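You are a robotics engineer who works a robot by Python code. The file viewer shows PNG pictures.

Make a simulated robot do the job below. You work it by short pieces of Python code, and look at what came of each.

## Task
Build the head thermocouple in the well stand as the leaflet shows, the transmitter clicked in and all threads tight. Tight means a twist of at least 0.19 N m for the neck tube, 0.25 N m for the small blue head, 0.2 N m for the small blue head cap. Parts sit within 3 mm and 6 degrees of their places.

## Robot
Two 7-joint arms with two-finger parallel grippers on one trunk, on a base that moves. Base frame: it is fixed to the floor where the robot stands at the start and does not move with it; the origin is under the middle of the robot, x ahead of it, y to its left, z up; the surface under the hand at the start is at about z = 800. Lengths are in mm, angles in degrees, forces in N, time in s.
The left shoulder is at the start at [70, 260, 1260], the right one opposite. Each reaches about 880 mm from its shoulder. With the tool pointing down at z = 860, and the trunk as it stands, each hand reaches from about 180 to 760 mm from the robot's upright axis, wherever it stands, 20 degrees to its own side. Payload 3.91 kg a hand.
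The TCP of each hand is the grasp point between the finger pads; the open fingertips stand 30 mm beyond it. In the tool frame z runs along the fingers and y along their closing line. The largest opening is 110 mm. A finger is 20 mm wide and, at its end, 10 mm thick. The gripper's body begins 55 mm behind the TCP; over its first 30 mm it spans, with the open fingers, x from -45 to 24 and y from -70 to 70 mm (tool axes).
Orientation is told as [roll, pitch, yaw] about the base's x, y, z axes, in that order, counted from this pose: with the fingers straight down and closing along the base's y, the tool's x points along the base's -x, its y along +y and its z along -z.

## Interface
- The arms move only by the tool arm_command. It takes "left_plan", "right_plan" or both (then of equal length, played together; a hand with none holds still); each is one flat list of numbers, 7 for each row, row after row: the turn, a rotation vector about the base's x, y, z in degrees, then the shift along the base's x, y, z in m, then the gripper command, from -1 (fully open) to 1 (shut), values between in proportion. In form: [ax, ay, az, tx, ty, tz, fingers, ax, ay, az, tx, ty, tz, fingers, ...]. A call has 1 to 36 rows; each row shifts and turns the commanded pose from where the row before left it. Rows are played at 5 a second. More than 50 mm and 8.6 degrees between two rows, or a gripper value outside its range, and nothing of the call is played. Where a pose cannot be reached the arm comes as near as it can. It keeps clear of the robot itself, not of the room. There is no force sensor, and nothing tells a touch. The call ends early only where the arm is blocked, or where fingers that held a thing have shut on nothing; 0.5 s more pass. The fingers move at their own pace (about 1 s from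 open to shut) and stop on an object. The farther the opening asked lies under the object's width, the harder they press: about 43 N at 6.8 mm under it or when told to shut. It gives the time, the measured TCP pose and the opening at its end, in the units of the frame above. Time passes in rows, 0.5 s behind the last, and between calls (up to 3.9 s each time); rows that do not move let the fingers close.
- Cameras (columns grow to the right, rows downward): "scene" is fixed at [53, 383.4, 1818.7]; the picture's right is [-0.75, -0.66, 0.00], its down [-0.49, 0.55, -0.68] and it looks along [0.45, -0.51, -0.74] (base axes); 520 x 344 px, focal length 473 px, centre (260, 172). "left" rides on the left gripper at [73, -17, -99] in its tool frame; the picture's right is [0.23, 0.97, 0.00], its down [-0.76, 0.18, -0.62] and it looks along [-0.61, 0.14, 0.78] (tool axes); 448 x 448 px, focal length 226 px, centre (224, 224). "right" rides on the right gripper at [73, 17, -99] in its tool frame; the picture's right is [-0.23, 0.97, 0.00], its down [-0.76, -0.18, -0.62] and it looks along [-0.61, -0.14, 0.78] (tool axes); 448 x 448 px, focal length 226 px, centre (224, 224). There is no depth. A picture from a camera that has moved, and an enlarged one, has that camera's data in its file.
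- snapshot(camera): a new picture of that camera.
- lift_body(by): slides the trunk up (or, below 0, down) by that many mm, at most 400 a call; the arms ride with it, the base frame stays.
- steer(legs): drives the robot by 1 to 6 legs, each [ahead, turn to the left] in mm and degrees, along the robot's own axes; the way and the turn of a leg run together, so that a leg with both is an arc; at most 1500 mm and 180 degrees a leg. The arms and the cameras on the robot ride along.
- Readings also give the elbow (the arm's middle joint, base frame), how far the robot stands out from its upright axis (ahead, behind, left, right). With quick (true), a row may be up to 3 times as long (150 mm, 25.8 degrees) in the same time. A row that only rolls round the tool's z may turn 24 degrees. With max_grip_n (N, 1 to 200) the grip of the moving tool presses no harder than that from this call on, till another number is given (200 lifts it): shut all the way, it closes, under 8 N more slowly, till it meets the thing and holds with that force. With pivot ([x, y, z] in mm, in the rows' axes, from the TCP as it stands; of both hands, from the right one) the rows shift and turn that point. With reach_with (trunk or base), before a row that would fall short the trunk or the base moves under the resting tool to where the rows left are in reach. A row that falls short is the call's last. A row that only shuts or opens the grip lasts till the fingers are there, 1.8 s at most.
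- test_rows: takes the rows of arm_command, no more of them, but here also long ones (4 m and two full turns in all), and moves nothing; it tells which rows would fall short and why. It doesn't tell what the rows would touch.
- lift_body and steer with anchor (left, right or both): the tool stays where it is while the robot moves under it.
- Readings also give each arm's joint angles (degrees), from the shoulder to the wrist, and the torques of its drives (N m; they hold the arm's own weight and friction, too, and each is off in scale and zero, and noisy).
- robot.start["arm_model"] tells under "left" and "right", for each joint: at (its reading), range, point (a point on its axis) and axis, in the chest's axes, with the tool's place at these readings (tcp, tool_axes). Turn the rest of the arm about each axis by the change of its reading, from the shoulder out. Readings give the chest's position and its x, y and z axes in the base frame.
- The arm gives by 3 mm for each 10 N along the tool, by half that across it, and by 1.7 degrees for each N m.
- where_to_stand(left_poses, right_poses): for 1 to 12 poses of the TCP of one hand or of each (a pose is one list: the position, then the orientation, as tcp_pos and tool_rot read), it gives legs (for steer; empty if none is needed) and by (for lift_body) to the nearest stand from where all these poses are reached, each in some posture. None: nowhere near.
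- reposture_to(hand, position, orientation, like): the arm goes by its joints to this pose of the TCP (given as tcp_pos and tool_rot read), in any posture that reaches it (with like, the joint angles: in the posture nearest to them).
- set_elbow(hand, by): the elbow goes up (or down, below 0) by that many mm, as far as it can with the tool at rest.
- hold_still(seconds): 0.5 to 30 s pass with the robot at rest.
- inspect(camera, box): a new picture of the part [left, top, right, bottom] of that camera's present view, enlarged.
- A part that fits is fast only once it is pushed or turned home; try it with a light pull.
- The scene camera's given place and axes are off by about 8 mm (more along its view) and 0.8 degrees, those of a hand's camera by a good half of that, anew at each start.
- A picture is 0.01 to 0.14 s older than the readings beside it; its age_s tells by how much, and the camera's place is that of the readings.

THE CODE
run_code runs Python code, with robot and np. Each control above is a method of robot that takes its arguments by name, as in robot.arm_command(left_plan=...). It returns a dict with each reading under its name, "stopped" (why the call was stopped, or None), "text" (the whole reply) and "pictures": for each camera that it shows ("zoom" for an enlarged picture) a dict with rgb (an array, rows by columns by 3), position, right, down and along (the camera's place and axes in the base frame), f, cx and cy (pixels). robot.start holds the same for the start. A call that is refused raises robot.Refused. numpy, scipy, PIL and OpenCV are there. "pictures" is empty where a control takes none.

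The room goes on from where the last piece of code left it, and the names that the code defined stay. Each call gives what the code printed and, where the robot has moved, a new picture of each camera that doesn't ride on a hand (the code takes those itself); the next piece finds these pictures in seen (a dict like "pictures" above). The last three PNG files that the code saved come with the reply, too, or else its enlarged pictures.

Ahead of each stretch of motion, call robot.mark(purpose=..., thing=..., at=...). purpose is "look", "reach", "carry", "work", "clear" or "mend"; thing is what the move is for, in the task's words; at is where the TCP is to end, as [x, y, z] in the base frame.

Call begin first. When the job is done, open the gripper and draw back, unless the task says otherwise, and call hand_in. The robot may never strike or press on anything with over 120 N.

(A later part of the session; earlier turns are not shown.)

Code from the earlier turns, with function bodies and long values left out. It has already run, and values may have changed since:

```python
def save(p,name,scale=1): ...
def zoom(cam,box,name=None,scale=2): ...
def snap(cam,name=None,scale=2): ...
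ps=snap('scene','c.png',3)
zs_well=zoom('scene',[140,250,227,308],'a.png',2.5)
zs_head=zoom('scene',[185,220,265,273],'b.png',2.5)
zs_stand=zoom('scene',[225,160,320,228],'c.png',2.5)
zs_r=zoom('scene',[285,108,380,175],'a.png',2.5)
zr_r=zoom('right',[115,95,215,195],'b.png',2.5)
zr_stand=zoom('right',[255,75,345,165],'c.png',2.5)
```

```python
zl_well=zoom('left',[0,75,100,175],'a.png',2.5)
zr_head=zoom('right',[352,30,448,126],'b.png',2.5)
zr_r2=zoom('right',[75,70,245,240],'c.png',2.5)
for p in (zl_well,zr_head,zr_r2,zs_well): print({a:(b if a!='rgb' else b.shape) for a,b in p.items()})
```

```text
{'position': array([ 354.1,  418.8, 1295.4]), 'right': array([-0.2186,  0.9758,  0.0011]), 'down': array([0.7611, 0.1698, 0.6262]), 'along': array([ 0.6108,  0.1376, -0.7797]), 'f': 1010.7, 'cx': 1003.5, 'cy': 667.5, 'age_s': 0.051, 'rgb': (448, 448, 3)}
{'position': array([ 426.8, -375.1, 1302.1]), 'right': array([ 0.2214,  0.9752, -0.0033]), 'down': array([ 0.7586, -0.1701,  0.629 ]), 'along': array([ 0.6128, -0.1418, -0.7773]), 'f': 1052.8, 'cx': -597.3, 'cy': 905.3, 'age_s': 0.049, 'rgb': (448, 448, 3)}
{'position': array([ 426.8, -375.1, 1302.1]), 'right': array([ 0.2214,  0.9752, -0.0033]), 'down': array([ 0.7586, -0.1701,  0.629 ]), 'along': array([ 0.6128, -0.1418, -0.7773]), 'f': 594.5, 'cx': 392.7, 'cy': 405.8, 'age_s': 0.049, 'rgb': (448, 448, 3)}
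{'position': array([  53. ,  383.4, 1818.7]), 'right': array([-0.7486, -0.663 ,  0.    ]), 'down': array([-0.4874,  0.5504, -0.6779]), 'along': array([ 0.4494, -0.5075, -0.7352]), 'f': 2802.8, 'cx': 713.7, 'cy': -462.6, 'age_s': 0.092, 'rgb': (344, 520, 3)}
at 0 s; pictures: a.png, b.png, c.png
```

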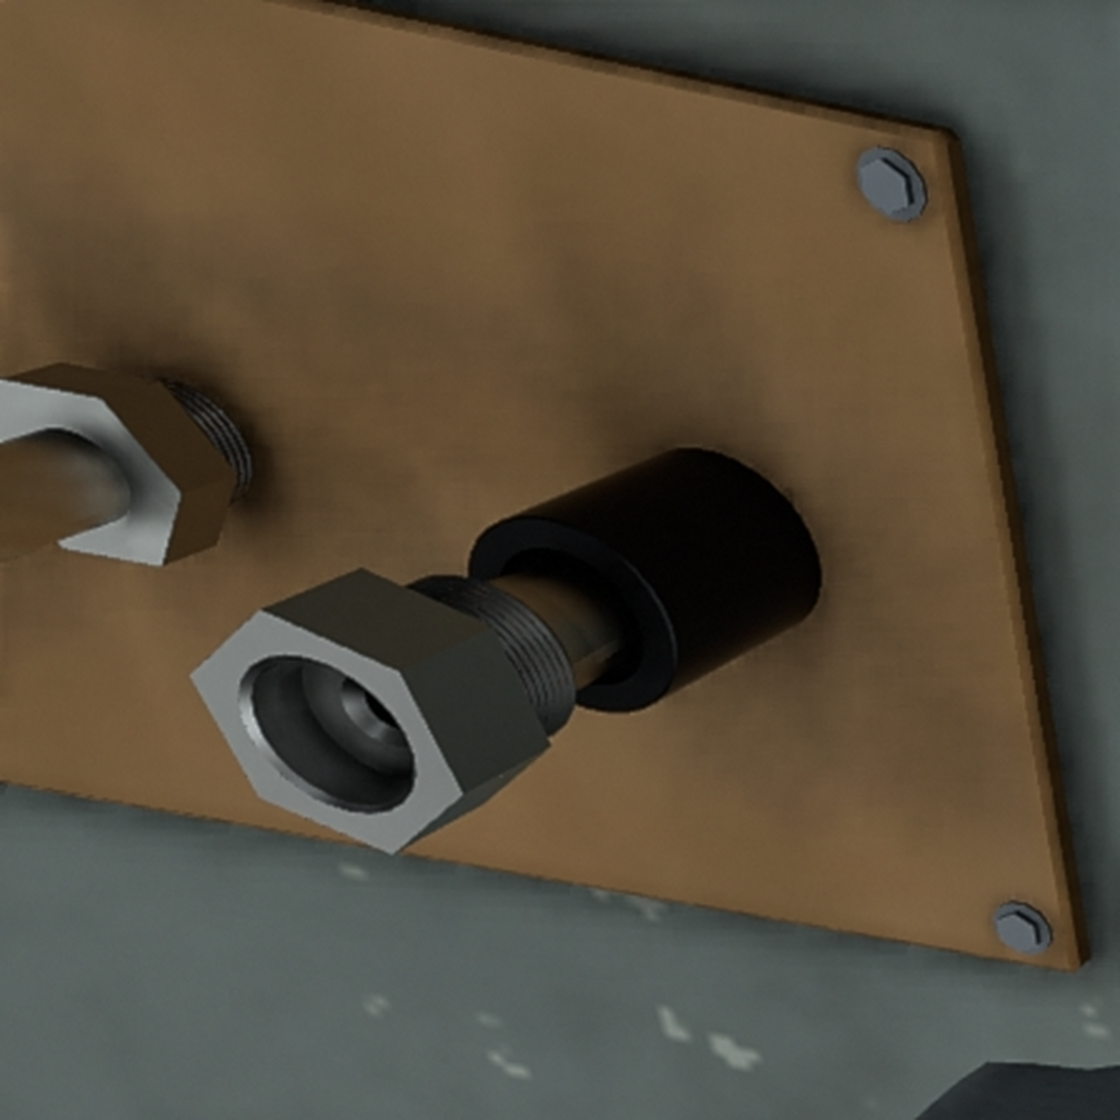

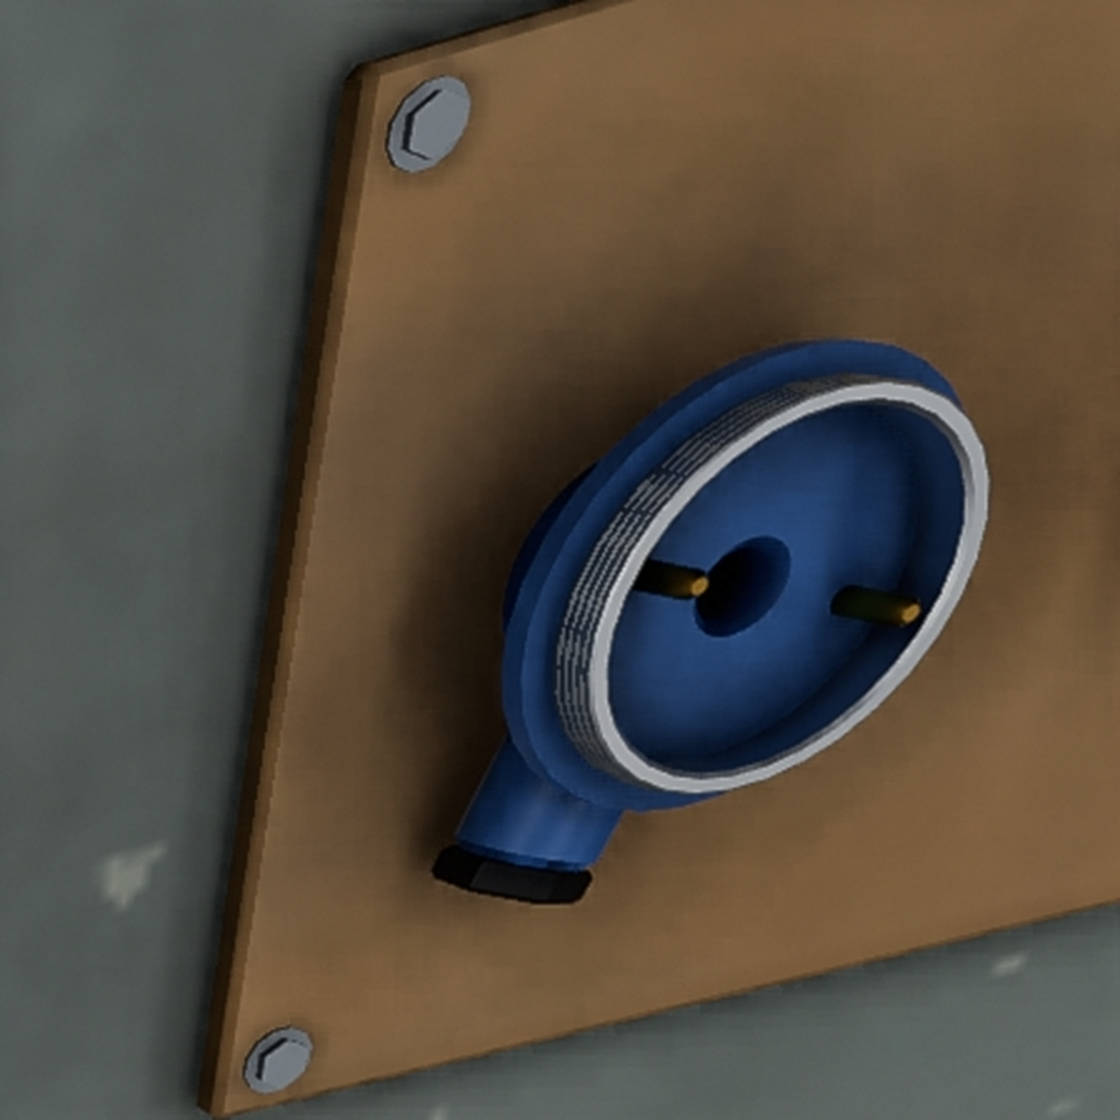

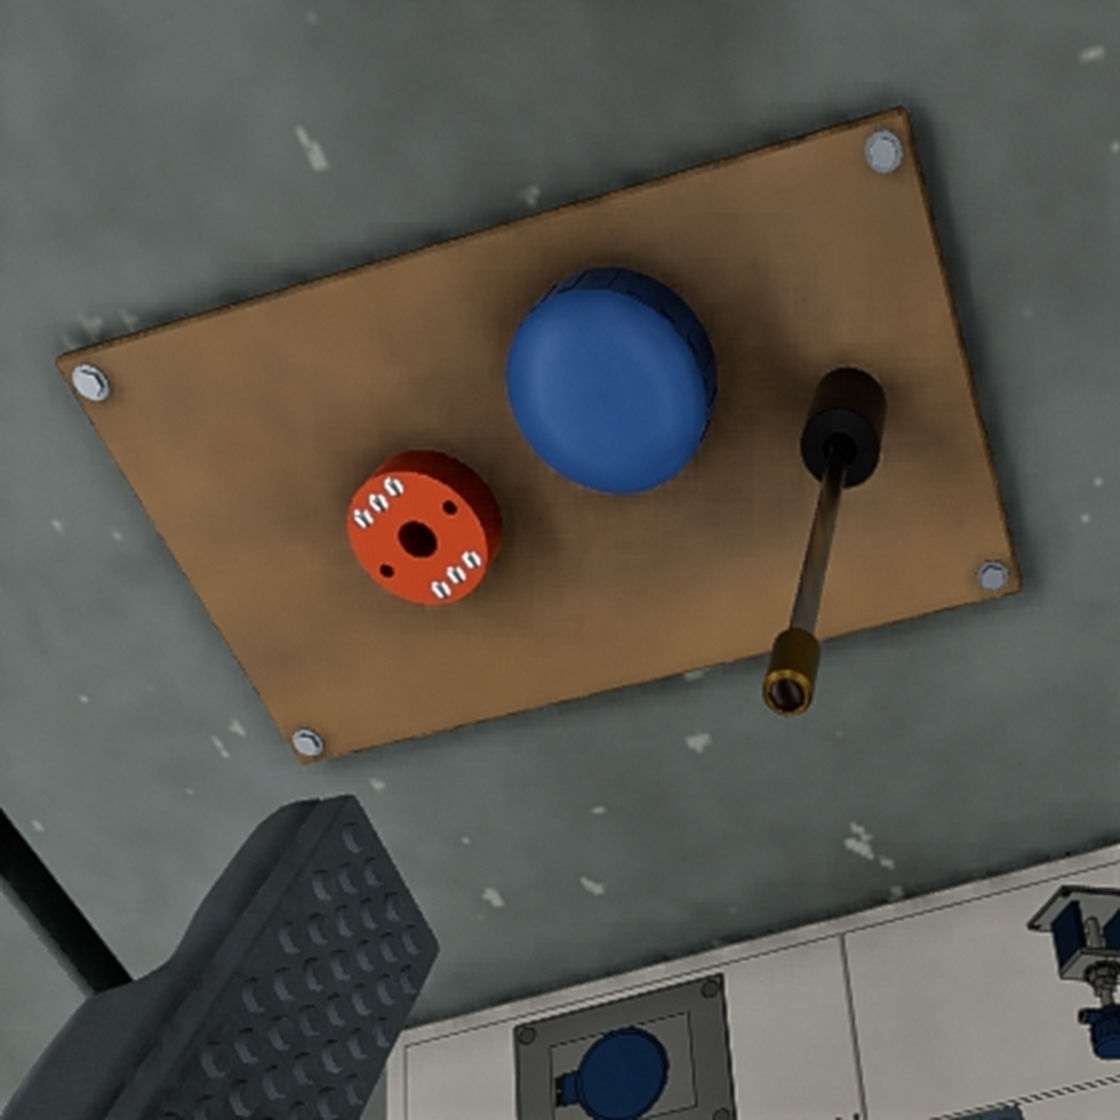

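```python
zs_b1=zoom('scene',[128,280,218,340],'a.png',2.5)
zs_b2=zoom('scene',[280,145,370,205],'b.png',2.5)
```

```text
at 0 s; pictures: a.png, b.png
```

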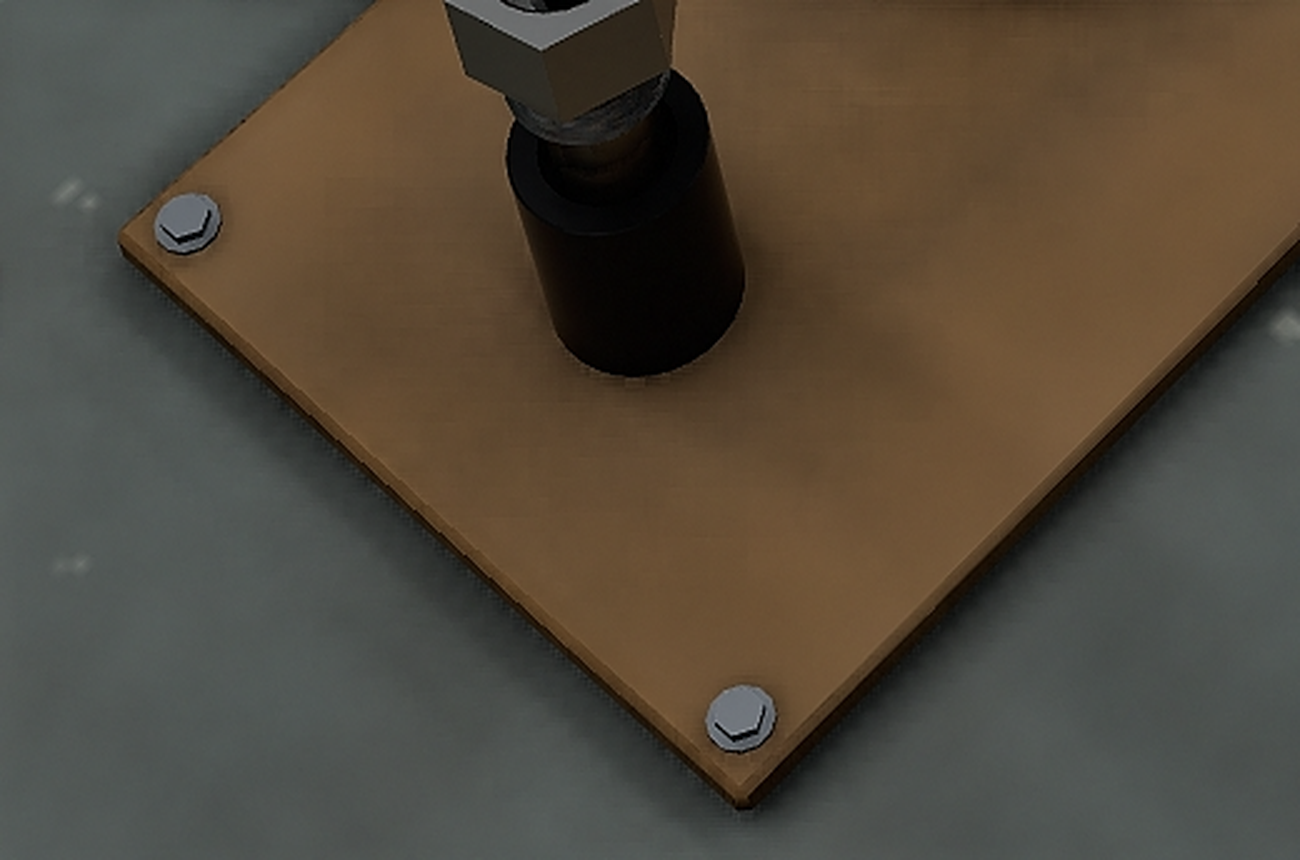

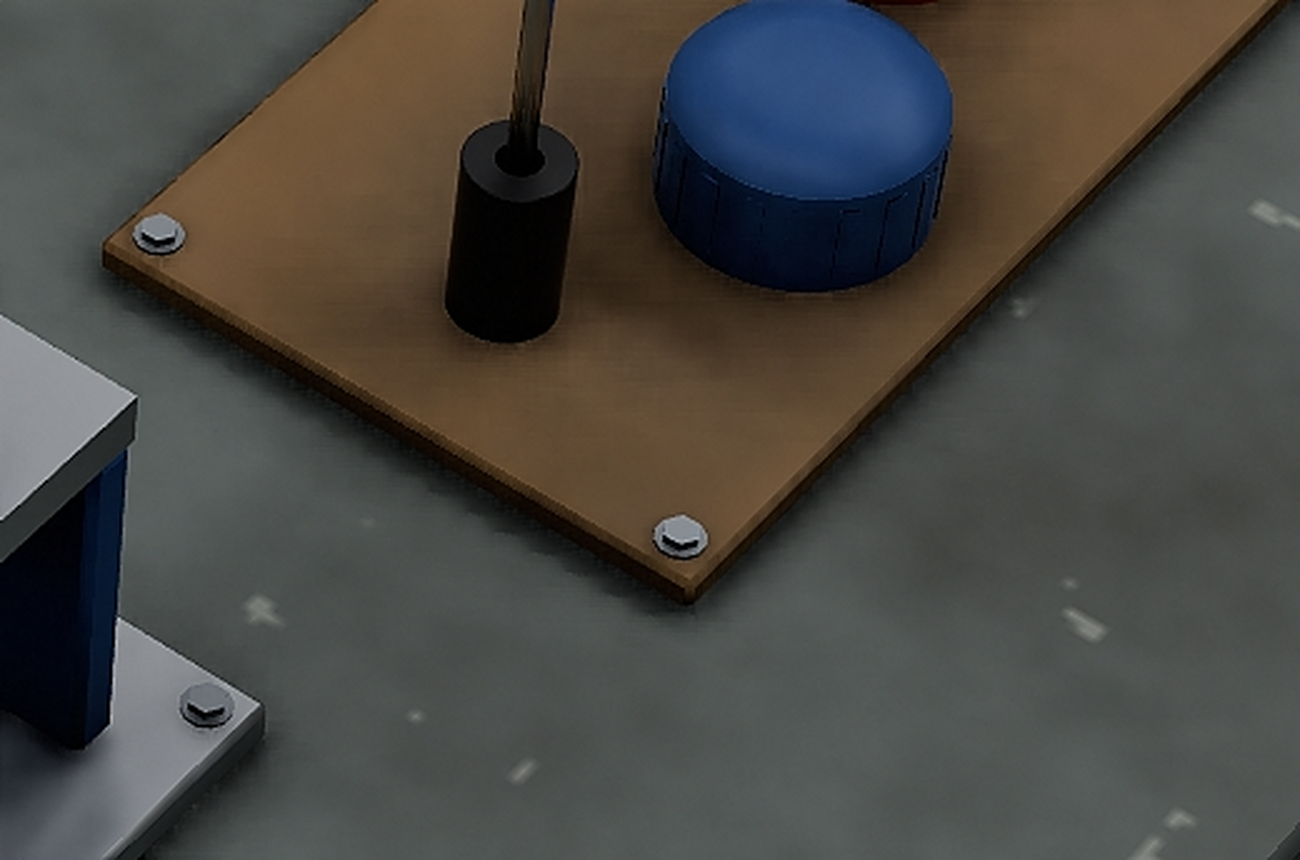

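```python
from scipy.spatial.transform import Rotation as Rot
from scipy.optimize import least_squares
np.set_printoptions(precision=2,suppress=True,linewidth=160)
def meta(p,cam,vid):
    return dict(cam=cam,vid=vid,pos=np.array(p['position'],float),R=np.array([p['right'],p['down'],p['along']],float).T,f=p['f'],cx=p['cx'],cy=p['cy'])
def orth(M):
    U,S,Vt=np.linalg.svd(M); return U@Vt
OBS=[]
def add(p,cam,vid,d,scale=2.5,sig=0.6):
    m=meta(p,cam,vid); m['R']=orth(m['R'])
    for k,(u,v) in d.items(): OBS.append((m,k,u/scale,v/scale,sig))
add(zs_b1,'scene','s',dict(LT_fl=(186,216),LT_nl=(740,711)))
add(zs_head,'scene','s',dict(LT_fr=(528,104),LT_nr=(1143,546),pinL=(542,383),pinR=(737,293),headhole=(644,389)))
add(zs_b2,'scene','s',dict(RT_fl=(159,227),RT_nl=(681,530),ST_nr=(137,397)))
add(zs_r,'scene','s',dict(RT_fl=(114,679),RT_fr=(737,122),RT_nr=(1186,346),tc=(779,354),th1=(788,310),th2=(769,399),ins=(504,74),insh=(437,616)))
add(zs_stand,'scene','s',dict(ST_fl=(360,272),ST_nl=(584,413),ST_nr=(861,160),ST_fr=(641,29),SB_nl=(573,763),SB_nr=(923,428),SB_fl=(282,569)))
add(zs_well,'scene','s',dict(w5=(405,283),w4=(507,332),w3=(495,441),w2=(382,496),w1=(282,445),w0=(295,337),n0=(789,264),n1=(812,342),n2=(906,354),n3=(974,291),n4=(950,212)))
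add(zl_well,'left','l0',dict(LT_fl=(1018,928),LT_nl=(885,184),w0=(394,854),w1=(463,792),w2=(399,671),w3=(261,611),w4=(191,677),w5=(259,793),n0=(162,565),n1=(181,493),n2=(102,399),n5=(58,544)))
add(zr_head,'right','r0',dict(LT_fr=(284,1061),LT_nr=(437,124),pinL=(910,611),pinR=(700,585),headhole=(742,586)))
add(zr_r2,'right','r0',dict(RT_fl=(992,578),RT_nl=(883,152),RT_fr=(305,744),RT_nr=(87,384)))
add(zr_r,'right','r0',dict(RT_fr=(72,985),tc=(262,637),th1=(209,690),th2=(317,582),ins=(891,901),insh=(981,483)))
add(zr_stand,'right','r0',dict(ST_fl=(1019,846),ST_nl=(1047,393),ST_nr=(326,578),ST_fr=(363,1000),SB_nl=(915,149),SB_nr=(107,372),SB_fr=(170,873)))
LEVEL=[['LT_fl','LT_nl','LT_fr','LT_nr','RT_fl','RT_nl','RT_fr','RT_nr'],['ST_fl','ST_nl','ST_nr','ST_fr'],['SB_fl','SB_nl','SB_nr','SB_fr'],['n%d'%i for i in range(6)],['pinL','pinR'],['tc','th1','th2']]
CORR={c:np.zeros(6) for c in ('scene','left','right')}
VC={}
PTS={}
def campose(m,corr=None,vc=None):
    c=(corr or CORR)[m['cam']]
    R=m['R']@Rot.from_rotvec(np.radians(c[:3])).as_matrix(); pos=m['pos']+m['R']@c[3:]
    v=(VC if vc is None else vc).get(m['vid'])
    if v is not None:
        R=Rot.from_rotvec(np.radians(v[:3])).as_matrix()@R; pos=pos+v[3:]
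    return R,pos
def M(p,cam,vid=None):
    m=meta(p,cam,vid); m['R']=orth(m['R']); return m
def proj(m,X,corr=None,vc=None):
    R,pos=campose(m,corr,vc); q=(np.asarray(X,float)-pos)@R
    return np.stack([m['cx']+m['f']*q[...,0]/q[...,2],m['cy']+m['f']*q[...,1]/q[...,2]],-1)
def ray(m,u,v):
    R,pos=campose(m); d=R@np.array([(u-m['cx'])/m['f'],(v-m['cy'])/m['f'],1]); return pos,d/np.linalg.norm(d)
def atz(m,u,v,z):
    o,d=ray(m,u,v); return o+d*(z-o[2])/d[2]
EXTRA=[]
def bundle(verbose=True,vs=(0.08,0.3)):
    global CORR,VC,PTS,COV
    names=sorted({o[1] for o in OBS}); cams=['scene','left','right']; vids=sorted({o[0]['vid'] for o in OBS if o[0]['cam']!='scene'})
    for n in names:
        if n not in PTS:
            o=[o for o in OBS if o[1]==n][0]; PTS[n]=atz(o[0],o[2],o[3],850)
    x0=np.concatenate([CORR[c] for c in cams]+[VC.get(v,np.zeros(6)) for v in vids]+[PTS[n] for n in names])
    groups={}
    for o in OBS: groups.setdefault(id(o[0]),[]).append(o)
    def unpack(x):
        return {c:x[6*i:6*i+6] for i,c in enumerate(cams)},{v:x[18+6*i:24+6*i] for i,v in enumerate(vids)},{n:x[18+6*len(vids)+3*i:21+6*len(vids)+3*i] for i,n in enumerate(names)}
    def res(x):
        c,vc,P=unpack(x); r=[]
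        for g in groups.values():
            uv=proj(g[0][0],np.array([P[o[1]] for o in g]),c,vc)
            r+=list(((uv-np.array([[o[2],o[3]] for o in g]))/np.array([[o[4]] for o in g])).ravel())
        r+=list(c['scene']/[.6,.6,.6,6,6,10])
        for k in ('left','right'): r+=list(c[k]/[.35,.35,.35,3,3,5])
        for v in vids: r+=list(vc[v]/([vs[0]]*3+[vs[1]]*3))
        for L in LEVEL:
            z=np.array([P[n][2] for n in L if n in P]); r+=list((z-z.mean())/0.15)
        for e in EXTRA: r+=list(e(c,vc,P))
        return np.array(r)
    s=least_squares(res,x0,loss='soft_l1',f_scale=2)
    CORR,VC,P=unpack(s.x); PTS.update(P)
    sd=np.sqrt(np.diag(np.linalg.pinv(s.jac.T@s.jac))); cs,_,Ps=unpack(sd)
    for c in cams: print(c,CORR[c],'+-',cs[c])
    for v in vids: print(v,VC[v])
    e=[(np.linalg.norm(proj(o[0],PTS[o[1]])-o[2:4]),o[0]['vid'],o[1]) for o in OBS]
    print('rms',np.sqrt(np.mean([a[0]**2 for a in e])),[(round(a[0],1),)+a[1:] for a in sorted(e)[::-1][:5]])
    if verbose:
        for n in names: print(n,PTS[n],Ps[n])
bundle()
```

```text
scene [  0.44   0.12  -0.11   1.8    9.67 -16.36] +- [0.13 0.18 0.18 3.62 3.25 5.59]
left [ 0.1  -0.13  0.11 -2.02  0.69 -0.74] +- [0.21 0.28 0.21 3.11 2.37 3.66]
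right [0.01 0.28 0.11 0.68 0.55 1.96] +- [0.18 0.18 0.19 2.93 2.47 3.89]
l0 [-0.    0.   -0.01  0.01 -0.02  0.01]
r0 [ 0.01 -0.    0.    0.01  0.   -0.  ]
rms 0.272560991835562 [(np.float64(0.8), 'l0', 'w5'), (np.float64(0.7), 's', 'w5'), (np.float64(0.5), 'l0', 'w3'), (np.float64(0.5), 's', 'SB_nr'), (np.float64(0.5), 's', 'w3')]
LT_fl [615.43 167.81 806.72] [3.73 3.01 4.91]
LT_fr [621.97 -95.56 806.71] [3.66 2.67 4.9 ]
LT_nl [482.82 164.49 806.71] [3.23 2.9  4.9 ]
LT_nr [489.52 -98.89 806.73] [3.26 2.59 4.9 ]
RT_fl [ 630.25 -415.47  806.71] [3.98 3.66 4.9 ]
RT_fr [ 636.7  -678.69  806.72] [4.47 5.21 4.91]
RT_nl [ 497.51 -418.84  806.73] [3.58 3.56 4.9 ]
RT_nr [ 504.21 -682.46  806.72] [4.09 5.13 4.9 ]
SB_fl [ 619.51 -194.16  808.27] [3.73 2.82 4.88]
SB_fr [ 622.45 -317.19  808.27] [3.83 3.16 4.88]
SB_nl [ 537.08 -196.3   808.29] [3.42 2.74 4.88]
SB_nr [ 540.45 -319.09  808.25] [3.55 3.1  4.88]
ST_fl [ 608.97 -209.66  900.37] [3.55 2.77 4.41]
ST_fr [ 611.24 -302.07  900.38] [3.65 3.02 4.41]
ST_nl [ 548.79 -211.28  900.4 ] [3.36 2.72 4.4 ]
ST_nr [ 551.04 -303.59  900.37] [3.45 2.98 4.4 ]
headhole [554.77 -56.08 833.09] [3.39 2.59 4.78]
ins [ 564.7  -447.99 1006.46] [3.63 3.54 4.  ]
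insh [ 564.44 -447.88  846.94] [3.75 3.66 4.72]
n0 [565.41  43.03 830.19] [3.58 2.55 5.19]
n1 [551.82  50.42 830.21] [3.52 2.55 5.19]
n2 [538.7   42.14 830.17] [3.46 2.53 5.19]
n3 [539.01  26.55 830.19] [3.46 2.5  5.19]
n4 [552.71  18.8  830.19] [3.52 2.51 5.19]
n5 [565.68  26.44 830.19] [3.6  2.6  5.19]
pinL [559.97 -40.3  846.96] [3.39 2.59 4.71]
pinR [549.37 -71.82 847.06] [3.36 2.58 4.71]
tc [ 568.4  -594.26  825.3 ] [4.06 4.57 4.89]
th1 [ 575.87 -609.05  825.29] [4.11 4.67 4.89]
th2 [ 560.9 -579.3  825.3] [4.01 4.47 4.89]
w0 [566.77 129.82 913.5 ] [3.34 2.94 4.27]
w1 [554.09 142.93 913.63] [3.29 2.99 4.23]
w2 [536.68 138.74 913.71] [3.22 2.97 4.22]
w3 [531.59 121.68 913.54] [3.21 2.9  4.26]
w4 [544.24 108.25 913.21] [3.26 2.85 4.3 ]
w5 [560.63 113.34 914.66] [3.32 2.88 4.3 ]
at 0 s; pictures: none, as the robot has not moved
```

```python
import cv2
def zon(m,u,v,xy):
    o,d=ray(m,u,v); t=((np.array(xy[:2])-o[:2])@d[:2])/(d[:2]@d[:2]); X=o+t*d
    return X[2],np.linalg.norm(X[:2]-xy[:2])
ms=M(zs_well,'scene'); ml=M(zl_well,'left','l0')
print('well hex bottom',zon(ms,401/2.5,571/2.5,PTS['w2']),zon(ms,304/2.5,520/2.5,PTS['w1']),zon(ml,550/2.5,744/2.5,PTS['w1']),zon(ml,362/2.5,569/2.5,PTS['w3']))
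print('neck hex bottom',zon(ms,914/2.5,397/2.5,PTS['n2']),zon(ms,820/2.5,385/2.5,PTS['n1']),zon(ml,219/2.5,543/2.5,PTS['n0']))
def circfit(views,x0,fix={}):
    # views: list of (m,pts,scale); horizontal circle x,y,z,r
    free=[i for i in range(4) if i not in fix]
    def full(q):
        x=np.array(x0,float); x[free]=q
        for i,v in fix.items(): x[i]=v
        return x
    def res(q):
        x=full(q); return [np.linalg.norm(atz(m,u/s,v/s,x[2])[:2]-x[:2])-x[3] for m,P,s in views for u,v in P]
    s=least_squares(res,np.array(x0,float)[free]); return full(s.x),np.abs(s.fun).max()
nc=np.mean([PTS['n%d'%i] for i in range(6)],0); wc=(PTS['w0']+PTS['w3']+PTS['w1']+PTS['w4'])/4; hc=PTS['headhole']; sc=np.mean([PTS[k] for k in LEVEL[1]],0)
print(nc,wc,hc,sc)
print('neck top',circfit([(ms,[(783,115),(928,115),(857,54),(853,178)],2.5)],[552,34,880,10],{0:nc[0],1:nc[1]}))
print('neck top thread bottom',circfit([(ms,[(860,222),(790,178),(934,160)],2.5)],[552,34,870,10],{0:nc[0],1:nc[1]}))
print('neck bottom',circfit([(ms,[(895,412),(850,397),(945,385)],2.5),(ml,[(252,470),(222,407),(180,381)],2.5)],[552,34,805,10],{0:nc[0],1:nc[1]}))
print('well bore',circfit([(ms,[(314,395),(474,382),(400,318),(388,459)],2.5),(ml,[(238,700),(415,770),(290,655),(365,812)],2.5)],[549,125,913,10]))
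print('well inner hole',circfit([(ms,[(369,430),(443,425),(407,397)],2.5)],[549,125,900,5],{0:wc[0],1:wc[1]}))
print('holder top',circfit([(ms,[(346,605),(440,688),(556,580),(520,517)],2.5),(ml,[(469,565),(530,517),(677,660),(630,712)],2.5)],[549,125,860,16]))
mh=M(zs_head,'scene'); mr=M(zr_head,'right','r0')
print('head rim outer',circfit([(mh,[(472,358),(811,350),(642,215),(640,496)],2.5),(mr,[(588,680),(988,490),(880,380),(695,793)],2.5)],[554,-56,845,26]))
print('head rim inner',circfit([(mh,[(490,358),(792,350),(642,231),(640,480)],2.5),(mr,[(608,675),(965,500),(870,402),(700,772)],2.5)],[554,-56,845,26]))
print('head flange top',circfit([(mh,[(450,392),(838,385),(640,553)],2.5),(mr,[(521,675),(860,341)],2.5)],[554,-56,835,30],{0:hc[0],1:hc[1]}))
print('head flange bot',circfit([(mh,[(640,572)],2.5),(mr,[(503,675)],2.5)],[554,-56,835,30],{0:hc[0],1:hc[1]}))
mt=M(zs_r,'scene'); mrt=M(zr_r,'right','r0')
print('tx top',circfit([(mt,[(687,352),(871,358),(778,293),(782,416)],2.5),(mrt,[(143,615),(380,655),(235,521),(290,748)],2.5)],[568,-594,825,20]))
print('tx bottom',circfit([(mt,[(680,415),(775,478),(860,425)],2.5),(mrt,[(406,615),(268,485)],2.5)],[568,-594,805,20],{0:PTS['tc'][0],1:PTS['tc'][1]}))
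print('cap top',circfit([(mt,[(566,560),(825,570),(697,654)],2.5),(mrt,[(414,360),(752,405),(560,211),(610,559)],2.5)],[540,-520,835,28]))
print('cap bottom',circfit([(mt,[(557,640),(690,736),(812,675)],2.5),(mrt,[(772,365),(590,174),(700,217)],2.5)],[540,-520,805,28]))
mst=M(zs_stand,'scene'); mrs=M(zr_stand,'right','r0')
def tri(*views):
    A=np.zeros((3,3)); b=np.zeros(3); L=[]
    for m,u,v in views:
        o,d=ray(m,u,v); Pm=np.eye(3)-np.outer(d,d); A+=Pm; b+=Pm@o; L.append((Pm,o))
    X=np.linalg.solve(A,b); return X,max(np.linalg.norm(Pm@(X-o)) for Pm,o in L)
print('block top',tri((mst,510/2.5,224/2.5),(mrs,879/2.5,762/2.5)),tri((mst,577/2.5,265/2.5),(mrs,884/2.5,630/2.5)))
poses=[[549,126,933,0,0,0],[549,126,1050,0,0,0],[552,35,850,0,0,0],[580,-257,920,0,0,0],[568,-594,845,0,0,0],[580,-257,1230,0,0,0]]
print(robot.where_to_stand(right_poses=poses)['text'])
```

```text
well hex bottom (np.float64(892.2975750350494), np.float64(0.29646384241037427)) (np.float64(892.1686408052823), np.float64(0.06173691359289988)) (np.float64(891.8294830980024), np.float64(0.0424265862452094)) (np.float64(891.8112968067633), np.float64(0.2550479384529694))
neck hex bottom (np.float64(817.0789074867711), np.float64(0.1938486151819469)) (np.float64(816.6900815400662), np.float64(0.08693465075214131)) (np.float64(816.3591170565437), np.float64(0.1520546742132103))
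[552.22  34.56 830.19] [549.17 125.67 913.47] [554.77 -56.08 833.09] [ 580.01 -256.65  900.38]
neck top (array([552.22,  34.56, 877.66,  11.48]), np.float64(0.13437304945485806))
neck top thread bottom (array([552.22,  34.56, 865.1 ,  11.59]), np.float64(0.12267004499190648))
neck bottom (array([552.22,  34.56, 804.18,   9.78]), np.float64(0.1343848459233996))
well bore (array([548.84, 125.91, 914.17,  11.69]), np.float64(0.12792914393319244))
well inner hole (array([549.17, 125.67, 901.71,   5.47]), np.float64(0.01810049302998884))
holder top (array([550.05, 125.12, 851.43,  15.96]), np.float64(0.18809801218815103))
head rim outer (array([554.77, -56.19, 842.62,  26.05]), np.float64(0.08130843788169884))
head rim inner (array([554.75, -56.16, 842.49,  23.22]), np.float64(0.15582211360495535))
head flange top (array([554.77, -56.08, 833.05,  30.02]), np.float64(0.13744411660782774))
head flange bot (array([554.77, -56.08, 827.27,  29.53]), np.float64(7.712941396675888e-12))
tx top (array([ 568.51, -594.33,  825.25,   22.24]), np.float64(0.21216646551141594))
tx bottom (array([ 568.4 , -594.26,  804.87,   22.11]), np.float64(0.5834022013553941))
cap top (array([ 538.  , -515.  ,  831.82,   29.91]), np.float64(0.24072541855173668))
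cap bottom (array([ 537.9 , -516.14,  804.49,   30.42]), np.float64(0.5563541920834219))
block top (array([ 588.35, -233.45,  910.54]), np.float64(0.04617236028665183)) (array([ 570.52, -233.9 ,  910.77]), np.float64(0.09821649214239848))
legs: [[75.0, 0.0], [0.0, 15.0]]
by: -200.0
at 0 s; pictures: scene
```

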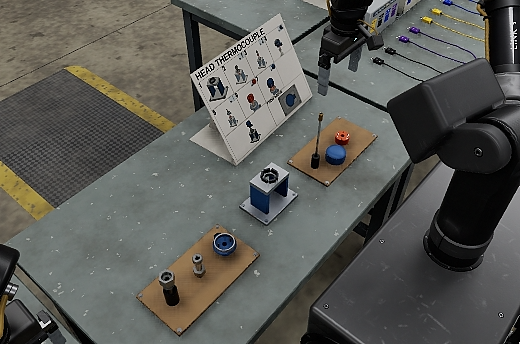

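```python
AM=robot.start['arm_model']
R0=np.diag([-1.,1,-1])
def rpy2R(r): return Rot.from_euler('xyz',r,degrees=True).as_matrix()@R0
def R2rpy(R): return Rot.from_matrix(R@R0).as_euler('xyz',degrees=True)
def fk(h,q,chest=None,elbow=False):
    a=AM[h]; R=np.eye(3); t=np.zeros(3); el=None
    for i in range(7):
        ax=np.array(a['axis'][i]); ax/=np.linalg.norm(ax); p=np.array(a['point'][i])
        if i==3: el=R@p+t
        Ri=Rot.from_rotvec(ax*np.radians(q[i]-a['at'][i])).as_matrix()
        t=t+R@(p-Ri@p); R=R@Ri
    P=R@np.array(a['tcp'])+t; T=R@np.array(a['tool_axes']).T
    cp,cR=chest if chest is not None else CH0
    if elbow: return cp+cR@P,cR@T,cp+cR@el
    return cp+cR@P,cR@T
def chest_of(r): return np.array(r['chest position']),np.array(r['chest axes']).T
CH0=chest_of(robot.start)
for h in ('left','right'):
    P,T=fk(h,robot.start[h+'_joint angles']); print(P,R2rpy(T))
def ik(h,P,rpy,q0,chest=None):
    lo,hi=np.array(AM[h]['range']).T; Tt=rpy2R(rpy); q0=np.clip(q0,lo+.1,hi-.1)
    def res(q):
        p,T=fk(h,q,chest); return np.concatenate([p-P,3*np.degrees(Rot.from_matrix(T@Tt.T).as_rotvec()),0.02*(q-q0)])
    s=least_squares(res,q0,bounds=(lo,hi)); return s.x,np.linalg.norm(s.fun[:6])
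qr=np.array(robot.start['right_joint angles']); ql=np.array(robot.start['left_joint angles'])
for dz in (0,-100,-200):
    ch=(CH0[0]+[0,0,dz],CH0[1]); print('dz',dz)
    for p in poses+[[555,-56,860,0,0,0],[580,-257,1040,0,0,0]]:
        q,e=ik('right',np.array(p[:3]),[0,0,90],qr,ch); print(p[:3],q.round(),round(e,1))
```

```text
[ 399.56  434.1  1200.4 ] [ 0.12 -1.5  -0.49]
[ 471.76 -392.12 1210.33] [-0.15 -1.83  0.35]
dz 0
[549, 126, 933] [-66. 147.  52. 122. -18.  -2.  84.] 280.1
[549, 126, 1050] [-66. 147.  64. 120. -26.   2.  89.] 237.1
[552, 35, 850] [-66. 147.  41. 120. -16.  -3.  78.] 259.5
[580, -257, 920] [-66. 147.  34. 103. -31.   7.  67.] 66.4
[568, -594, 845] [-66. 138.  -1.  83. -10.  16.  45.] 73.8
[580, -257, 1230] [-55. 147.  73.  89. -84.  28.  55.] 32.6
[555, -56, 860] [-66. 147.  37. 117. -18.  -2.  75.] 196.3
[580, -257, 1040] [-66. 147.  57.  97. -61.  16.  64.] 25.1
dz -100
[549, 126, 933] [-66. 147.  62. 120. -24.   2.  89.] 242.1
[549, 126, 1050] [-66. 147.  75. 117. -32.   7.  93.] 217.2
[552, 35, 850] [-66. 147.  51. 119. -23.  -0.  82.] 207.8
[580, -257, 920] [-66. 147.  53.  98. -56.  15.  65.] 29.2
[568, -594, 845] [-66. 144.  -4.  70. -12.  37.  48.] 9.7
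[580, -257, 1230] [-44. 147.  71.  85. -84.  35.  52.] 55.4
[555, -56, 860] [-66. 147.  49. 116. -29.   2.  80.] 144.3
[580, -257, 1040] [-66. 147.  76.  90. -84.  19.  57.] 19.0
dz -200
[549, 126, 933] [-66. 147.  73. 118. -31.   6.  93.] 219.5
[549, 126, 1050] [-66. 147.  86. 114. -39.  12.  96.] 212.9
[552, 35, 850] [-66. 147.  63. 117. -32.   5.  87.] 172.7
[580, -257, 920] [-66. 147.  73.  92. -80.  19.  58.] 18.4
[568, -594, 845] [-56. 145.  -2.  68. -26.  47.  39.] 0.0
[580, -257, 1230] [-35. 147.  70.  80. -84.  39.  50.] 85.8
[555, -56, 860] [-66. 147.  65. 113. -44.   8.  83.] 113.1
[580, -257, 1040] [-53. 147.  73.  89. -84.  29.  55.] 34.5
at 0 s; pictures: none, as the robot has not moved
```

```python
S=robot.start
def test(h,way):
    p=np.array(S[h+'_tcp_pos'],float); R=rpy2R(S[h+'_tool_rot']); rows=[]
    for w in way:
        Rt=rpy2R(w[3:6]); rows+=list(np.degrees(Rot.from_matrix(Rt@R.T).as_rotvec()))+list((np.array(w[:3])-p)/1000)+[-1]; p=np.array(w[:3],float); R=Rt
    r=robot.test_rows(**{h+'_plan':[float(a) for a in rows]}); return r
for h,way in [('right',[[580,-257,1100,0,0,0],[580,-257,920,0,0,0]]),('right',[[549,126,1100,0,0,0],[549,126,933,0,0,0]]),('right',[[555,-56,1100,0,0,0],[555,-56,860,0,0,0]]),('right',[[568,-594,845,0,0,0]]),('left',[[549,126,1100,0,0,0],[549,126,933,0,0,0]]),('left',[[580,-257,1100,0,0,0],[580,-257,920,0,0,0]])]:
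    r=test(h,way); print(h,way,r['text'],'\n')
print(r.keys())
Lp=[[549,126,933,0,0,0],[549,126,1050,0,0,0],[552,35,850,0,0,0],[555,-56,860,0,0,0],[580,-257,920,0,0,0],[580,-257,1060,0,0,0]]
Rp=[[568,-594,845,0,0,0],[580,-257,1230,0,0,0],[580,-257,1020,0,0,0],[565,-448,1020,0,0,0]]
print(robot.where_to_stand(left_poses=Lp,right_poses=Rp)['text'])
print(robot.where_to_stand(left_poses=Lp)['text'])
print(robot.where_to_stand(right_poses=Lp)['text'])
print(robot.where_to_stand(right_poses=Rp)['text'])
m=M(ps,'scene')
print('table edge',atz(m,745/3,1030/3,797),atz(m,1230/3,478/3,797))
for z in (200,300,400): print('base',atz(m,935/3,925/3,z),atz(m,1300/3,505/3,z),atz(m,1365/3,745/3,z))
```

```text
right [[580, -257, 1100, 0, 0, 0], [580, -257, 920, 0, 0, 0]] right hand would fall short: row 1, 2 (row 1: joint 1, 2, 5 at its end (1 is at the shoulder); short by 44.0 mm and 0.0 degrees; another posture of the arm reaches the last pose; with reach_with the robot looks for a place from which the rows are in reach) 

right [[549, 126, 1100, 0, 0, 0], [549, 126, 933, 0, 0, 0]] right hand would fall short: row 1, 2 (row 1: joint 2, 5 at its end (1 is at the shoulder); short by 395.0 mm and 0.0 degrees; no clear posture reaches the last pose from here; it does with the base 100.0 mm ahead and 0.0 to the left and the trunk moved by 150.0; it does with the tool turned by [11.0, 11.0, 0.0] degrees about the base axes; with reach_with the robot looks for a place from which the rows are in reach) 

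right [[555, -56, 1100, 0, 0, 0], [555, -56, 860, 0, 0, 0]] right hand would fall short: row 1, 2 (row 1: joint 2, 5 at its end (1 is at the shoulder); short by 219.0 mm and 0.0 degrees; another posture of the arm reaches the last pose; with reach_with the robot looks for a place from which the rows are in reach) 

right [[568, -594, 845, 0, 0, 0]] right hand would fall short: row 1 (row 1: joint 1, 2 at its end (1 is at the shoulder); short by 97.0 mm and 0.0 degrees; another posture of the arm reaches the last pose; with reach_with the robot looks for a place from which the rows are in reach) 

left [[549, 126, 1100, 0, 0, 0], [549, 126, 933, 0, 0, 0]] left hand would fall short: row 1, 2 (row 1: joint 2, 5 at its end (1 is at the shoulder); short by 128.0 mm and 0.0 degrees; another posture of the arm reaches the last pose; with reach_with the robot looks for a place from which the rows are in reach) 

left [[580, -257, 1100, 0, 0, 0], [580, -257, 920, 0, 0, 0]] left hand would fall short: row 1, 2 (row 1: joint 2, 5 at its end (1 is at the shoulder); short by 501.0 mm and 0.0 degrees; no clear posture reaches the last pose from here; with reach_with the robot looks for a place from which the rows are in reach) 

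dict_keys(['stopped', 'text', 'left hand would fall short', 'pictures'])
legs: [[0.0, -71.6], [237.2, 0.0], [0.0, 71.6]]
by: 100.0
legs: [[0.0, -90.0], [225.0, 0.0], [0.0, 75.0]]
by: 0.0
legs: [[0.0, 15.0]]
by: 0.0
legs: [[0.0, -45.0], [106.1, 0.0], [0.0, 45.0]]
by: 0.0
table edge [348.52  81.71 797.  ] [ 367.58 -670.84  797.  ]
base [ 442.13 -354.64  200.  ] [  445.27 -1310.94   200.  ] [ 163.96 -956.09  200.  ]
base [ 417.34 -308.43  300.  ] [  420.29 -1205.86   300.  ] [ 156.31 -872.86  300.  ]
base [ 392.56 -262.23  400.  ] [  395.32 -1100.77   400.  ] [ 148.65 -789.62  400.  ]
at 0 s; pictures: scene
```

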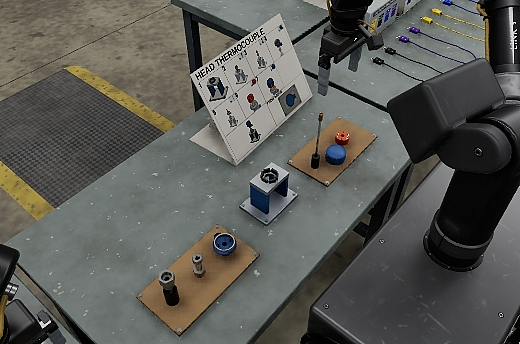

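```python
def eff(cp,cR): return (cp+cR@(CH0[0]-[0,0,1260]),cR@CH0[1])
def stand(x=0,y=0,hd=0,dz=0):
    Z=Rot.from_euler('z',hd,degrees=True).as_matrix()
    return eff(Z@(CH0[0]+[0.0236*dz,0,dz])+[x,y,0],Z@CH0[1])
for h in ('left','right'):
    P,T=fk(h,S[h+'_joint angles'],stand()); print(P,R2rpy(T))
_A={h:(np.array([np.array(a)/np.linalg.norm(a) for a in AM[h]['axis']]),np.array(AM[h]['point']),np.array(AM[h]['at']),np.array(AM[h]['tcp']),orth(np.array(AM[h]['tool_axes']).T)) for h in AM}
def fk(h,q,chest=None,elbow=False,allp=False):
    AX,PT,AT,TC,TA=_A[h]; R=np.eye(3); t=np.zeros(3); pts=[]
    for i in range(7):
        p=PT[i]; pts.append(R@p+t)
        Ri=cv2.Rodrigues(AX[i]*np.radians(q[i]-AT[i]))[0]
        t=t+R@(p-Ri@p); R=R@Ri
    cp,cR=chest if chest is not None else stand()
    P=cp+cR@(R@TC+t); T=cR@R@TA
    if allp: return P,T,cp+np.array(pts)@cR.T
    if elbow: return P,T,cp+cR@pts[3]
    return P,T
def ik5(h,P,q0,chest,w=0.02):
    lo,hi=np.array(AM[h]['range']).T[:,:6]; q0=np.clip(q0[:6],lo+.1,hi-.1)
    def res(q):
        p,T=fk(h,np.append(q,0),chest); mg=np.minimum(q-lo,hi-q)
        return np.concatenate([p-P,200*(T[:,2]-[0,0,-1]),0.002*(q-q0),w*np.maximum(0,35-mg)])
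    s=least_squares(res,q0,bounds=(lo,hi),max_nfev=60); return s.x,np.linalg.norm(s.fun[:6]),np.minimum(s.x-lo,hi-s.x).min()
rng=np.random.default_rng(0)
lo,hi=np.array(AM['right']['range']).T
for P in ([580,-257,920],[555,-56,860]):
    print(P)
    for i in range(16):
        q,e,mg=ik5('right',np.array(P),rng.uniform(lo,hi),stand())
        if e<2: print(q.round(),round(e,1),round(mg),fk('right',np.append(q,0),stand(),True)[2].round(), 'yaw at j7=0',R2rpy(fk('right',np.append(q,0),stand())[1]).round())
```

```text
[ 427.54  434.67 1194.92] [ 0.08 -0.15 -0.49]
[ 499.95 -391.54 1203.47] [-0.16 -0.47  0.36]
[580, -257, 920]
[108. -23. 140.  95.  45.  12.] 0.0 0 [ 448. -130. 1339.] yaw at j7=0 [  -0.   -0. -159.]
[  99.   29. -121.   92.  -63.    5.] 0.0 21 [ 443. -418. 1290.] yaw at j7=0 [ -0.   0. 153.]
[  99.   29. -122.   92.  -62.    6.] 0.0 22 [ 443. -417. 1293.] yaw at j7=0 [ -0.   0. 153.]
[  99.   29. -122.   92.  -62.    6.] 0.0 22 [ 443. -417. 1293.] yaw at j7=0 [ -0.   0. 153.]
[  99.   29. -122.   92.  -62.    6.] 0.0 22 [ 443. -417. 1293.] yaw at j7=0 [ -0.   0. 153.]
[108. -23. 140.  95.  45.  12.] 0.0 0 [ 448. -130. 1339.] yaw at j7=0 [  -0.   -0. -159.]
[108. -23. 140.  95.  45.  12.] 0.0 0 [ 448. -130. 1339.] yaw at j7=0 [  -0.   -0. -159.]
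[108. -23. 140.  95.  45.  12.] 0.0 0 [ 448. -130. 1339.] yaw at j7=0 [  -0.   -0. -159.]
[108. -23. 140.  95.  45.  12.] 0.0 0 [ 448. -130. 1339.] yaw at j7=0 [  -0.   -0. -159.]
[555, -56, 860]
[  91.    2. -120.   81.  -60.    4.] 0.0 24 [ 478. -247. 1241.] yaw at j7=0 [ -0.   0. 170.]
[  90.    2. -119.   81.  -61.    3.] 0.0 23 [ 478. -248. 1238.] yaw at j7=0 [  0.  -0. 170.]
[  90.    2. -119.   81.  -61.    3.] 0.0 23 [ 478. -249. 1237.] yaw at j7=0 [ -0.  -0. 169.]
[  90.    2. -119.   81.  -61.    3.] 0.0 23 [ 478. -248. 1239.] yaw at j7=0 [ -0.  -0. 170.]
[  90.    3. -119.   81.  -61.    3.] 0.0 23 [ 478. -249. 1237.] yaw at j7=0 [ -0.   0. 169.]
[  90.    2. -119.   81.  -61.    3.] 0.0 23 [ 478. -248. 1239.] yaw at j7=0 [ -0.   0. 170.]
at 0 s; pictures: none, as the robot has not moved
```

```python
need=[[549,126,930],[549,126,1000],[552,35,848],[555,-56,855],[580,-257,935],[580,-257,1060],[580,-257,1250],[565,-448,1020],[565,-448,1100],[568,-594,843],[538,-516,842]]
qa=np.array([99,29,-122,92,-62,6.])
for x,hd,dz in [(0,0,0),(0,0,-100),(0,0,100),(0,8,0),(0,15,0),(40,0,0),(40,8,0)]:
    print(x,hd,dz)
    for P in need:
        q,e,mg=ik5('right',np.array(P),qa,stand(x,0,hd,dz)); print('  ',P,q.round(),round(e,1),round(mg))
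```

```text
0 0 0
   [549, 126, 930] [ 86. -23. -98.  46. -81.   1.] 4.0 0
   [549, 126, 1000] [  97.  -23. -102.   51.  -82.   13.] 1.5 0
   [552, 35, 848] [  87.  -11. -119.   65.  -62.    7.] 0.0 12
   [555, -56, 855] [  90.    2. -120.   80.  -60.    3.] 0.0 24
   [580, -257, 935] [ 101.   29. -123.   93.  -62.    7.] 0.0 22
   [580, -257, 1060] [ 119.   28. -126.   98.  -64.   21.] 0.0 20
   [580, -257, 1250] [ 141.   20. -134.   88.  -70.   46.] 0.0 13
   [565, -448, 1020] [ 115.   49. -127.   90.  -71.   15.] 0.0 13
   [565, -448, 1100] [ 126.   47. -132.   90.  -75.   23.] 0.0 9
   [568, -594, 843] [  83.   50. -118.   50.  -59.   17.] 0.0 25
   [538, -516, 842] [  86.   55. -117.   76.  -59.    4.] 0.0 25
0 0 -100
   [549, 126, 930] [ 102.  -23. -104.   53.  -81.   18.] 1.9 0
   [549, 126, 1000] [ 114.  -23. -110.   57.  -77.   33.] 3.2 0
   [552, 35, 848] [ 101.  -10. -120.   76.  -61.   17.] 0.0 13
   [555, -56, 855] [ 104.    3. -121.   89.  -60.   13.] 0.0 24
   [580, -257, 935] [ 115.   28. -126.   97.  -64.   18.] 0.0 20
   [580, -257, 1060] [ 131.   25. -130.   95.  -66.   34.] 0.0 17
   [580, -257, 1250] [ 149.    9. -147.   71.  -77.   66.] 0.0 0
   [565, -448, 1020] [ 129.   46. -133.   89.  -76.   25.] 0.0 8
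   [565, -448, 1100] [ 138.   40. -138.   83.  -81.   35.] 0.0 3
   [568, -594, 843] [  99.   53. -123.   60.  -69.   17.] 0.0 15
   [538, -516, 842] [ 103.   57. -122.   84.  -68.    8.] 0.0 16
0 0 100
   [549, 126, 930] [ 60. -23. -52.  30. -79. -55.] 10.6 0
   [549, 126, 1000] [ 82. -23. -96.  43. -81.  -5.] 5.2 0
   [552, 35, 848] [  71.  -15. -116.   44.  -62.    0.] 0.0 8
   [555, -56, 855] [  75.    0. -117.   64.  -59.   -4.] 0.0 23
   [580, -257, 935] [  87.   27. -119.   84.  -59.   -0.] 0.0 25
   [580, -257, 1060] [ 105.   29. -123.   96.  -62.    9.] 0.0 22
   [580, -257, 1250] [ 130.   26. -129.   97.  -66.   32.] 0.0 18
   [565, -448, 1020] [  99.   50. -122.   86.  -65.    7.] 0.0 19
   [565, -448, 1100] [ 112.   50. -126.   90.  -70.   13.] 0.0 14
   [568, -594, 843] [  68.   38. -122.   27.  -48.   29.] 0.0 25
   [538, -516, 842] [  71.   48. -113.   61.  -50.    5.] 0.0 34
0 8 0
   [549, 126, 930] [  98.  -13. -120.   70.  -62.   17.] 0.0 10
   [549, 126, 1000] [ 108.  -12. -120.   75.  -61.   24.] 0.0 11
   [552, 35, 848] [  88.    0. -119.   79.  -61.    3.] 0.0 23
   [555, -56, 855] [  91.   13. -121.   91.  -59.   -1.] 0.0 25
   [580, -257, 935] [ 102.   42. -123.  102.  -64.    3.] 0.0 20
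   [580, -257, 1060] [ 122.   41. -127.  107.  -68.   17.] 0.0 16
   [580, -257, 1250] [ 145.   32. -134.   97.  -76.   42.] 0.0 8
   [565, -448, 1020] [ 119.   64. -126.   97.  -77.   10.] 0.0 7
   [565, -448, 1100] [ 132.   61. -132.   96.  -83.   18.] 0.0 1
   [568, -594, 843] [  83.   64. -116.   59.  -58.   13.] 0.0 26
   [538, -516, 842] [  85.   69. -116.   83.  -58.    2.] 0.0 26
0 15 0
   [549, 126, 930] [  99.   -3. -120.   81.  -61.   12.] 0.0 20
   [549, 126, 1000] [ 109.   -2. -121.   86.  -60.   20.] 0.0 21
   [552, 35, 848] [  90.   10. -120.   88.  -59.   -1.] 0.0 25
   [555, -56, 855] [  91.   24. -121.   99.  -59.   -5.] 0.0 25
   [580, -257, 935] [ 103.   54. -123.  109.  -66.   -0.] 0.0 18
   [580, -257, 1060] [ 125.   53. -128.  114.  -73.   14.] 0.0 11
   [580, -257, 1250] [ 150.   43. -134.  103.  -84.   38.] 0.0 0
   [565, -448, 1020] [ 126.   77. -128.  100.  -84.    6.] 0.0 0
   [565, -448, 1100] [ 148.   70. -147.  100.  -84.   16.] 13.5 0
   [568, -594, 843] [  80.   76. -115.   64.  -56.   12.] 0.0 28
   [538, -516, 842] [  82.   80. -114.   86.  -57.    1.] 0.0 27
40 0 0
   [549, 126, 930] [  97.  -23. -117.   66.  -65.   16.] 0.0 0
   [549, 126, 1000] [ 109.  -23. -119.   73.  -60.   26.] 0.0 0
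   [552, 35, 848] [  88.  -10. -119.   77.  -62.    3.] 0.0 13
   [555, -56, 855] [  90.    3. -120.   90.  -60.   -1.] 0.0 24
   [580, -257, 935] [ 102.   32. -123.  104.  -62.    3.] 0.0 22
   [580, -257, 1060] [ 121.   31. -126.  109.  -64.   17.] 0.0 20
   [580, -257, 1250] [ 144.   25. -130.   99.  -70.   44.] 0.0 14
   [565, -448, 1020] [ 117.   55. -127.  101.  -72.   11.] 0.0 12
   [565, -448, 1100] [ 130.   52. -131.  100.  -77.   20.] 0.0 7
   [568, -594, 843] [  85.   58. -117.   64.  -59.   10.] 0.0 25
   [538, -516, 842] [  86.   61. -117.   86.  -59.   -0.] 0.0 25
40 8 0
   [549, 126, 930] [  99.  -12. -119.   80.  -61.   13.] 0.0 11
   [549, 126, 1000] [ 110.  -12. -118.   85.  -59.   21.] 0.0 11
   [552, 35, 848] [  89.    1. -120.   88.  -60.   -1.] 0.0 24
   [555, -56, 855] [  91.   14. -121.  100.  -59.   -6.] 0.0 25
   [580, -257, 935] [ 103.   45. -123.  112.  -64.   -1.] 0.0 20
   [580, -257, 1060] [ 124.   44. -127.  117.  -68.   14.] 0.0 16
   [580, -257, 1250] [ 148.   37. -131.  107.  -77.   41.] 0.0 7
   [565, -448, 1020] [ 121.   70. -126.  106.  -80.    7.] 0.0 4
   [565, -448, 1100] [ 140.   66. -136.  106.  -84.   17.] 0.0 0
   [568, -594, 843] [  83.   72. -115.   71.  -58.    8.] 0.0 26
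   [538, -516, 842] [  84.   74. -115.   91.  -58.   -3.] 0.0 26
at 0 s; pictures: none, as the robot has not moved
```

```python
robot.mark(purpose='reach',thing='thermowell',at=[549,126,933])
S=robot.steer(legs=[[0,7]]); print(S['text'])
p=snap('right','a.png',2.5)
```

```text
clock: 1.7
left_tcp_pos: [372.3, 481.7, 1192.8]
left_tool_rot: [0.2, -0.1, 6.4]
left_grip_width: 110.1
left_joint angles: [-15.4, 132.8, 22.1, 120.8, -66.2, 33.6, 142.4]
left_joint torques: [11.51, 10.27, 6.34, -4.4, 0.17, -0.11, 0.03]
left_elbow: [99.7, 544.9, 1509.5]
right_tcp_pos: [544.8, -329.5, 1201.6]
right_tool_rot: [-0.4, -0.5, 7.5]
right_grip_width: 110.3
right_joint angles: [-30.9, 137.9, 38.4, 108.3, -71.4, 34.5, 142.6]
right_joint torques: [18.91, 5.98, 9.02, -2.83, -0.01, 0.05, 0.09]
right_elbow: [302.3, -468.9, 1499.3]
trunk travel left (down, up): [-770.0, 170.0]
robot x, y, heading: [1.0, -0.0, 7.2]
stands out: [553.0, 283.0, 613.0, 584.0]
chest position: [29.6, 1.3, 1264.0]
chest axes: [[0.9922, 0.1223, -0.0238], [-0.1223, 0.9925, 0.0005], [0.0237, 0.0024, 0.9997]]
at 2 s; pictures: scene, a.png
```

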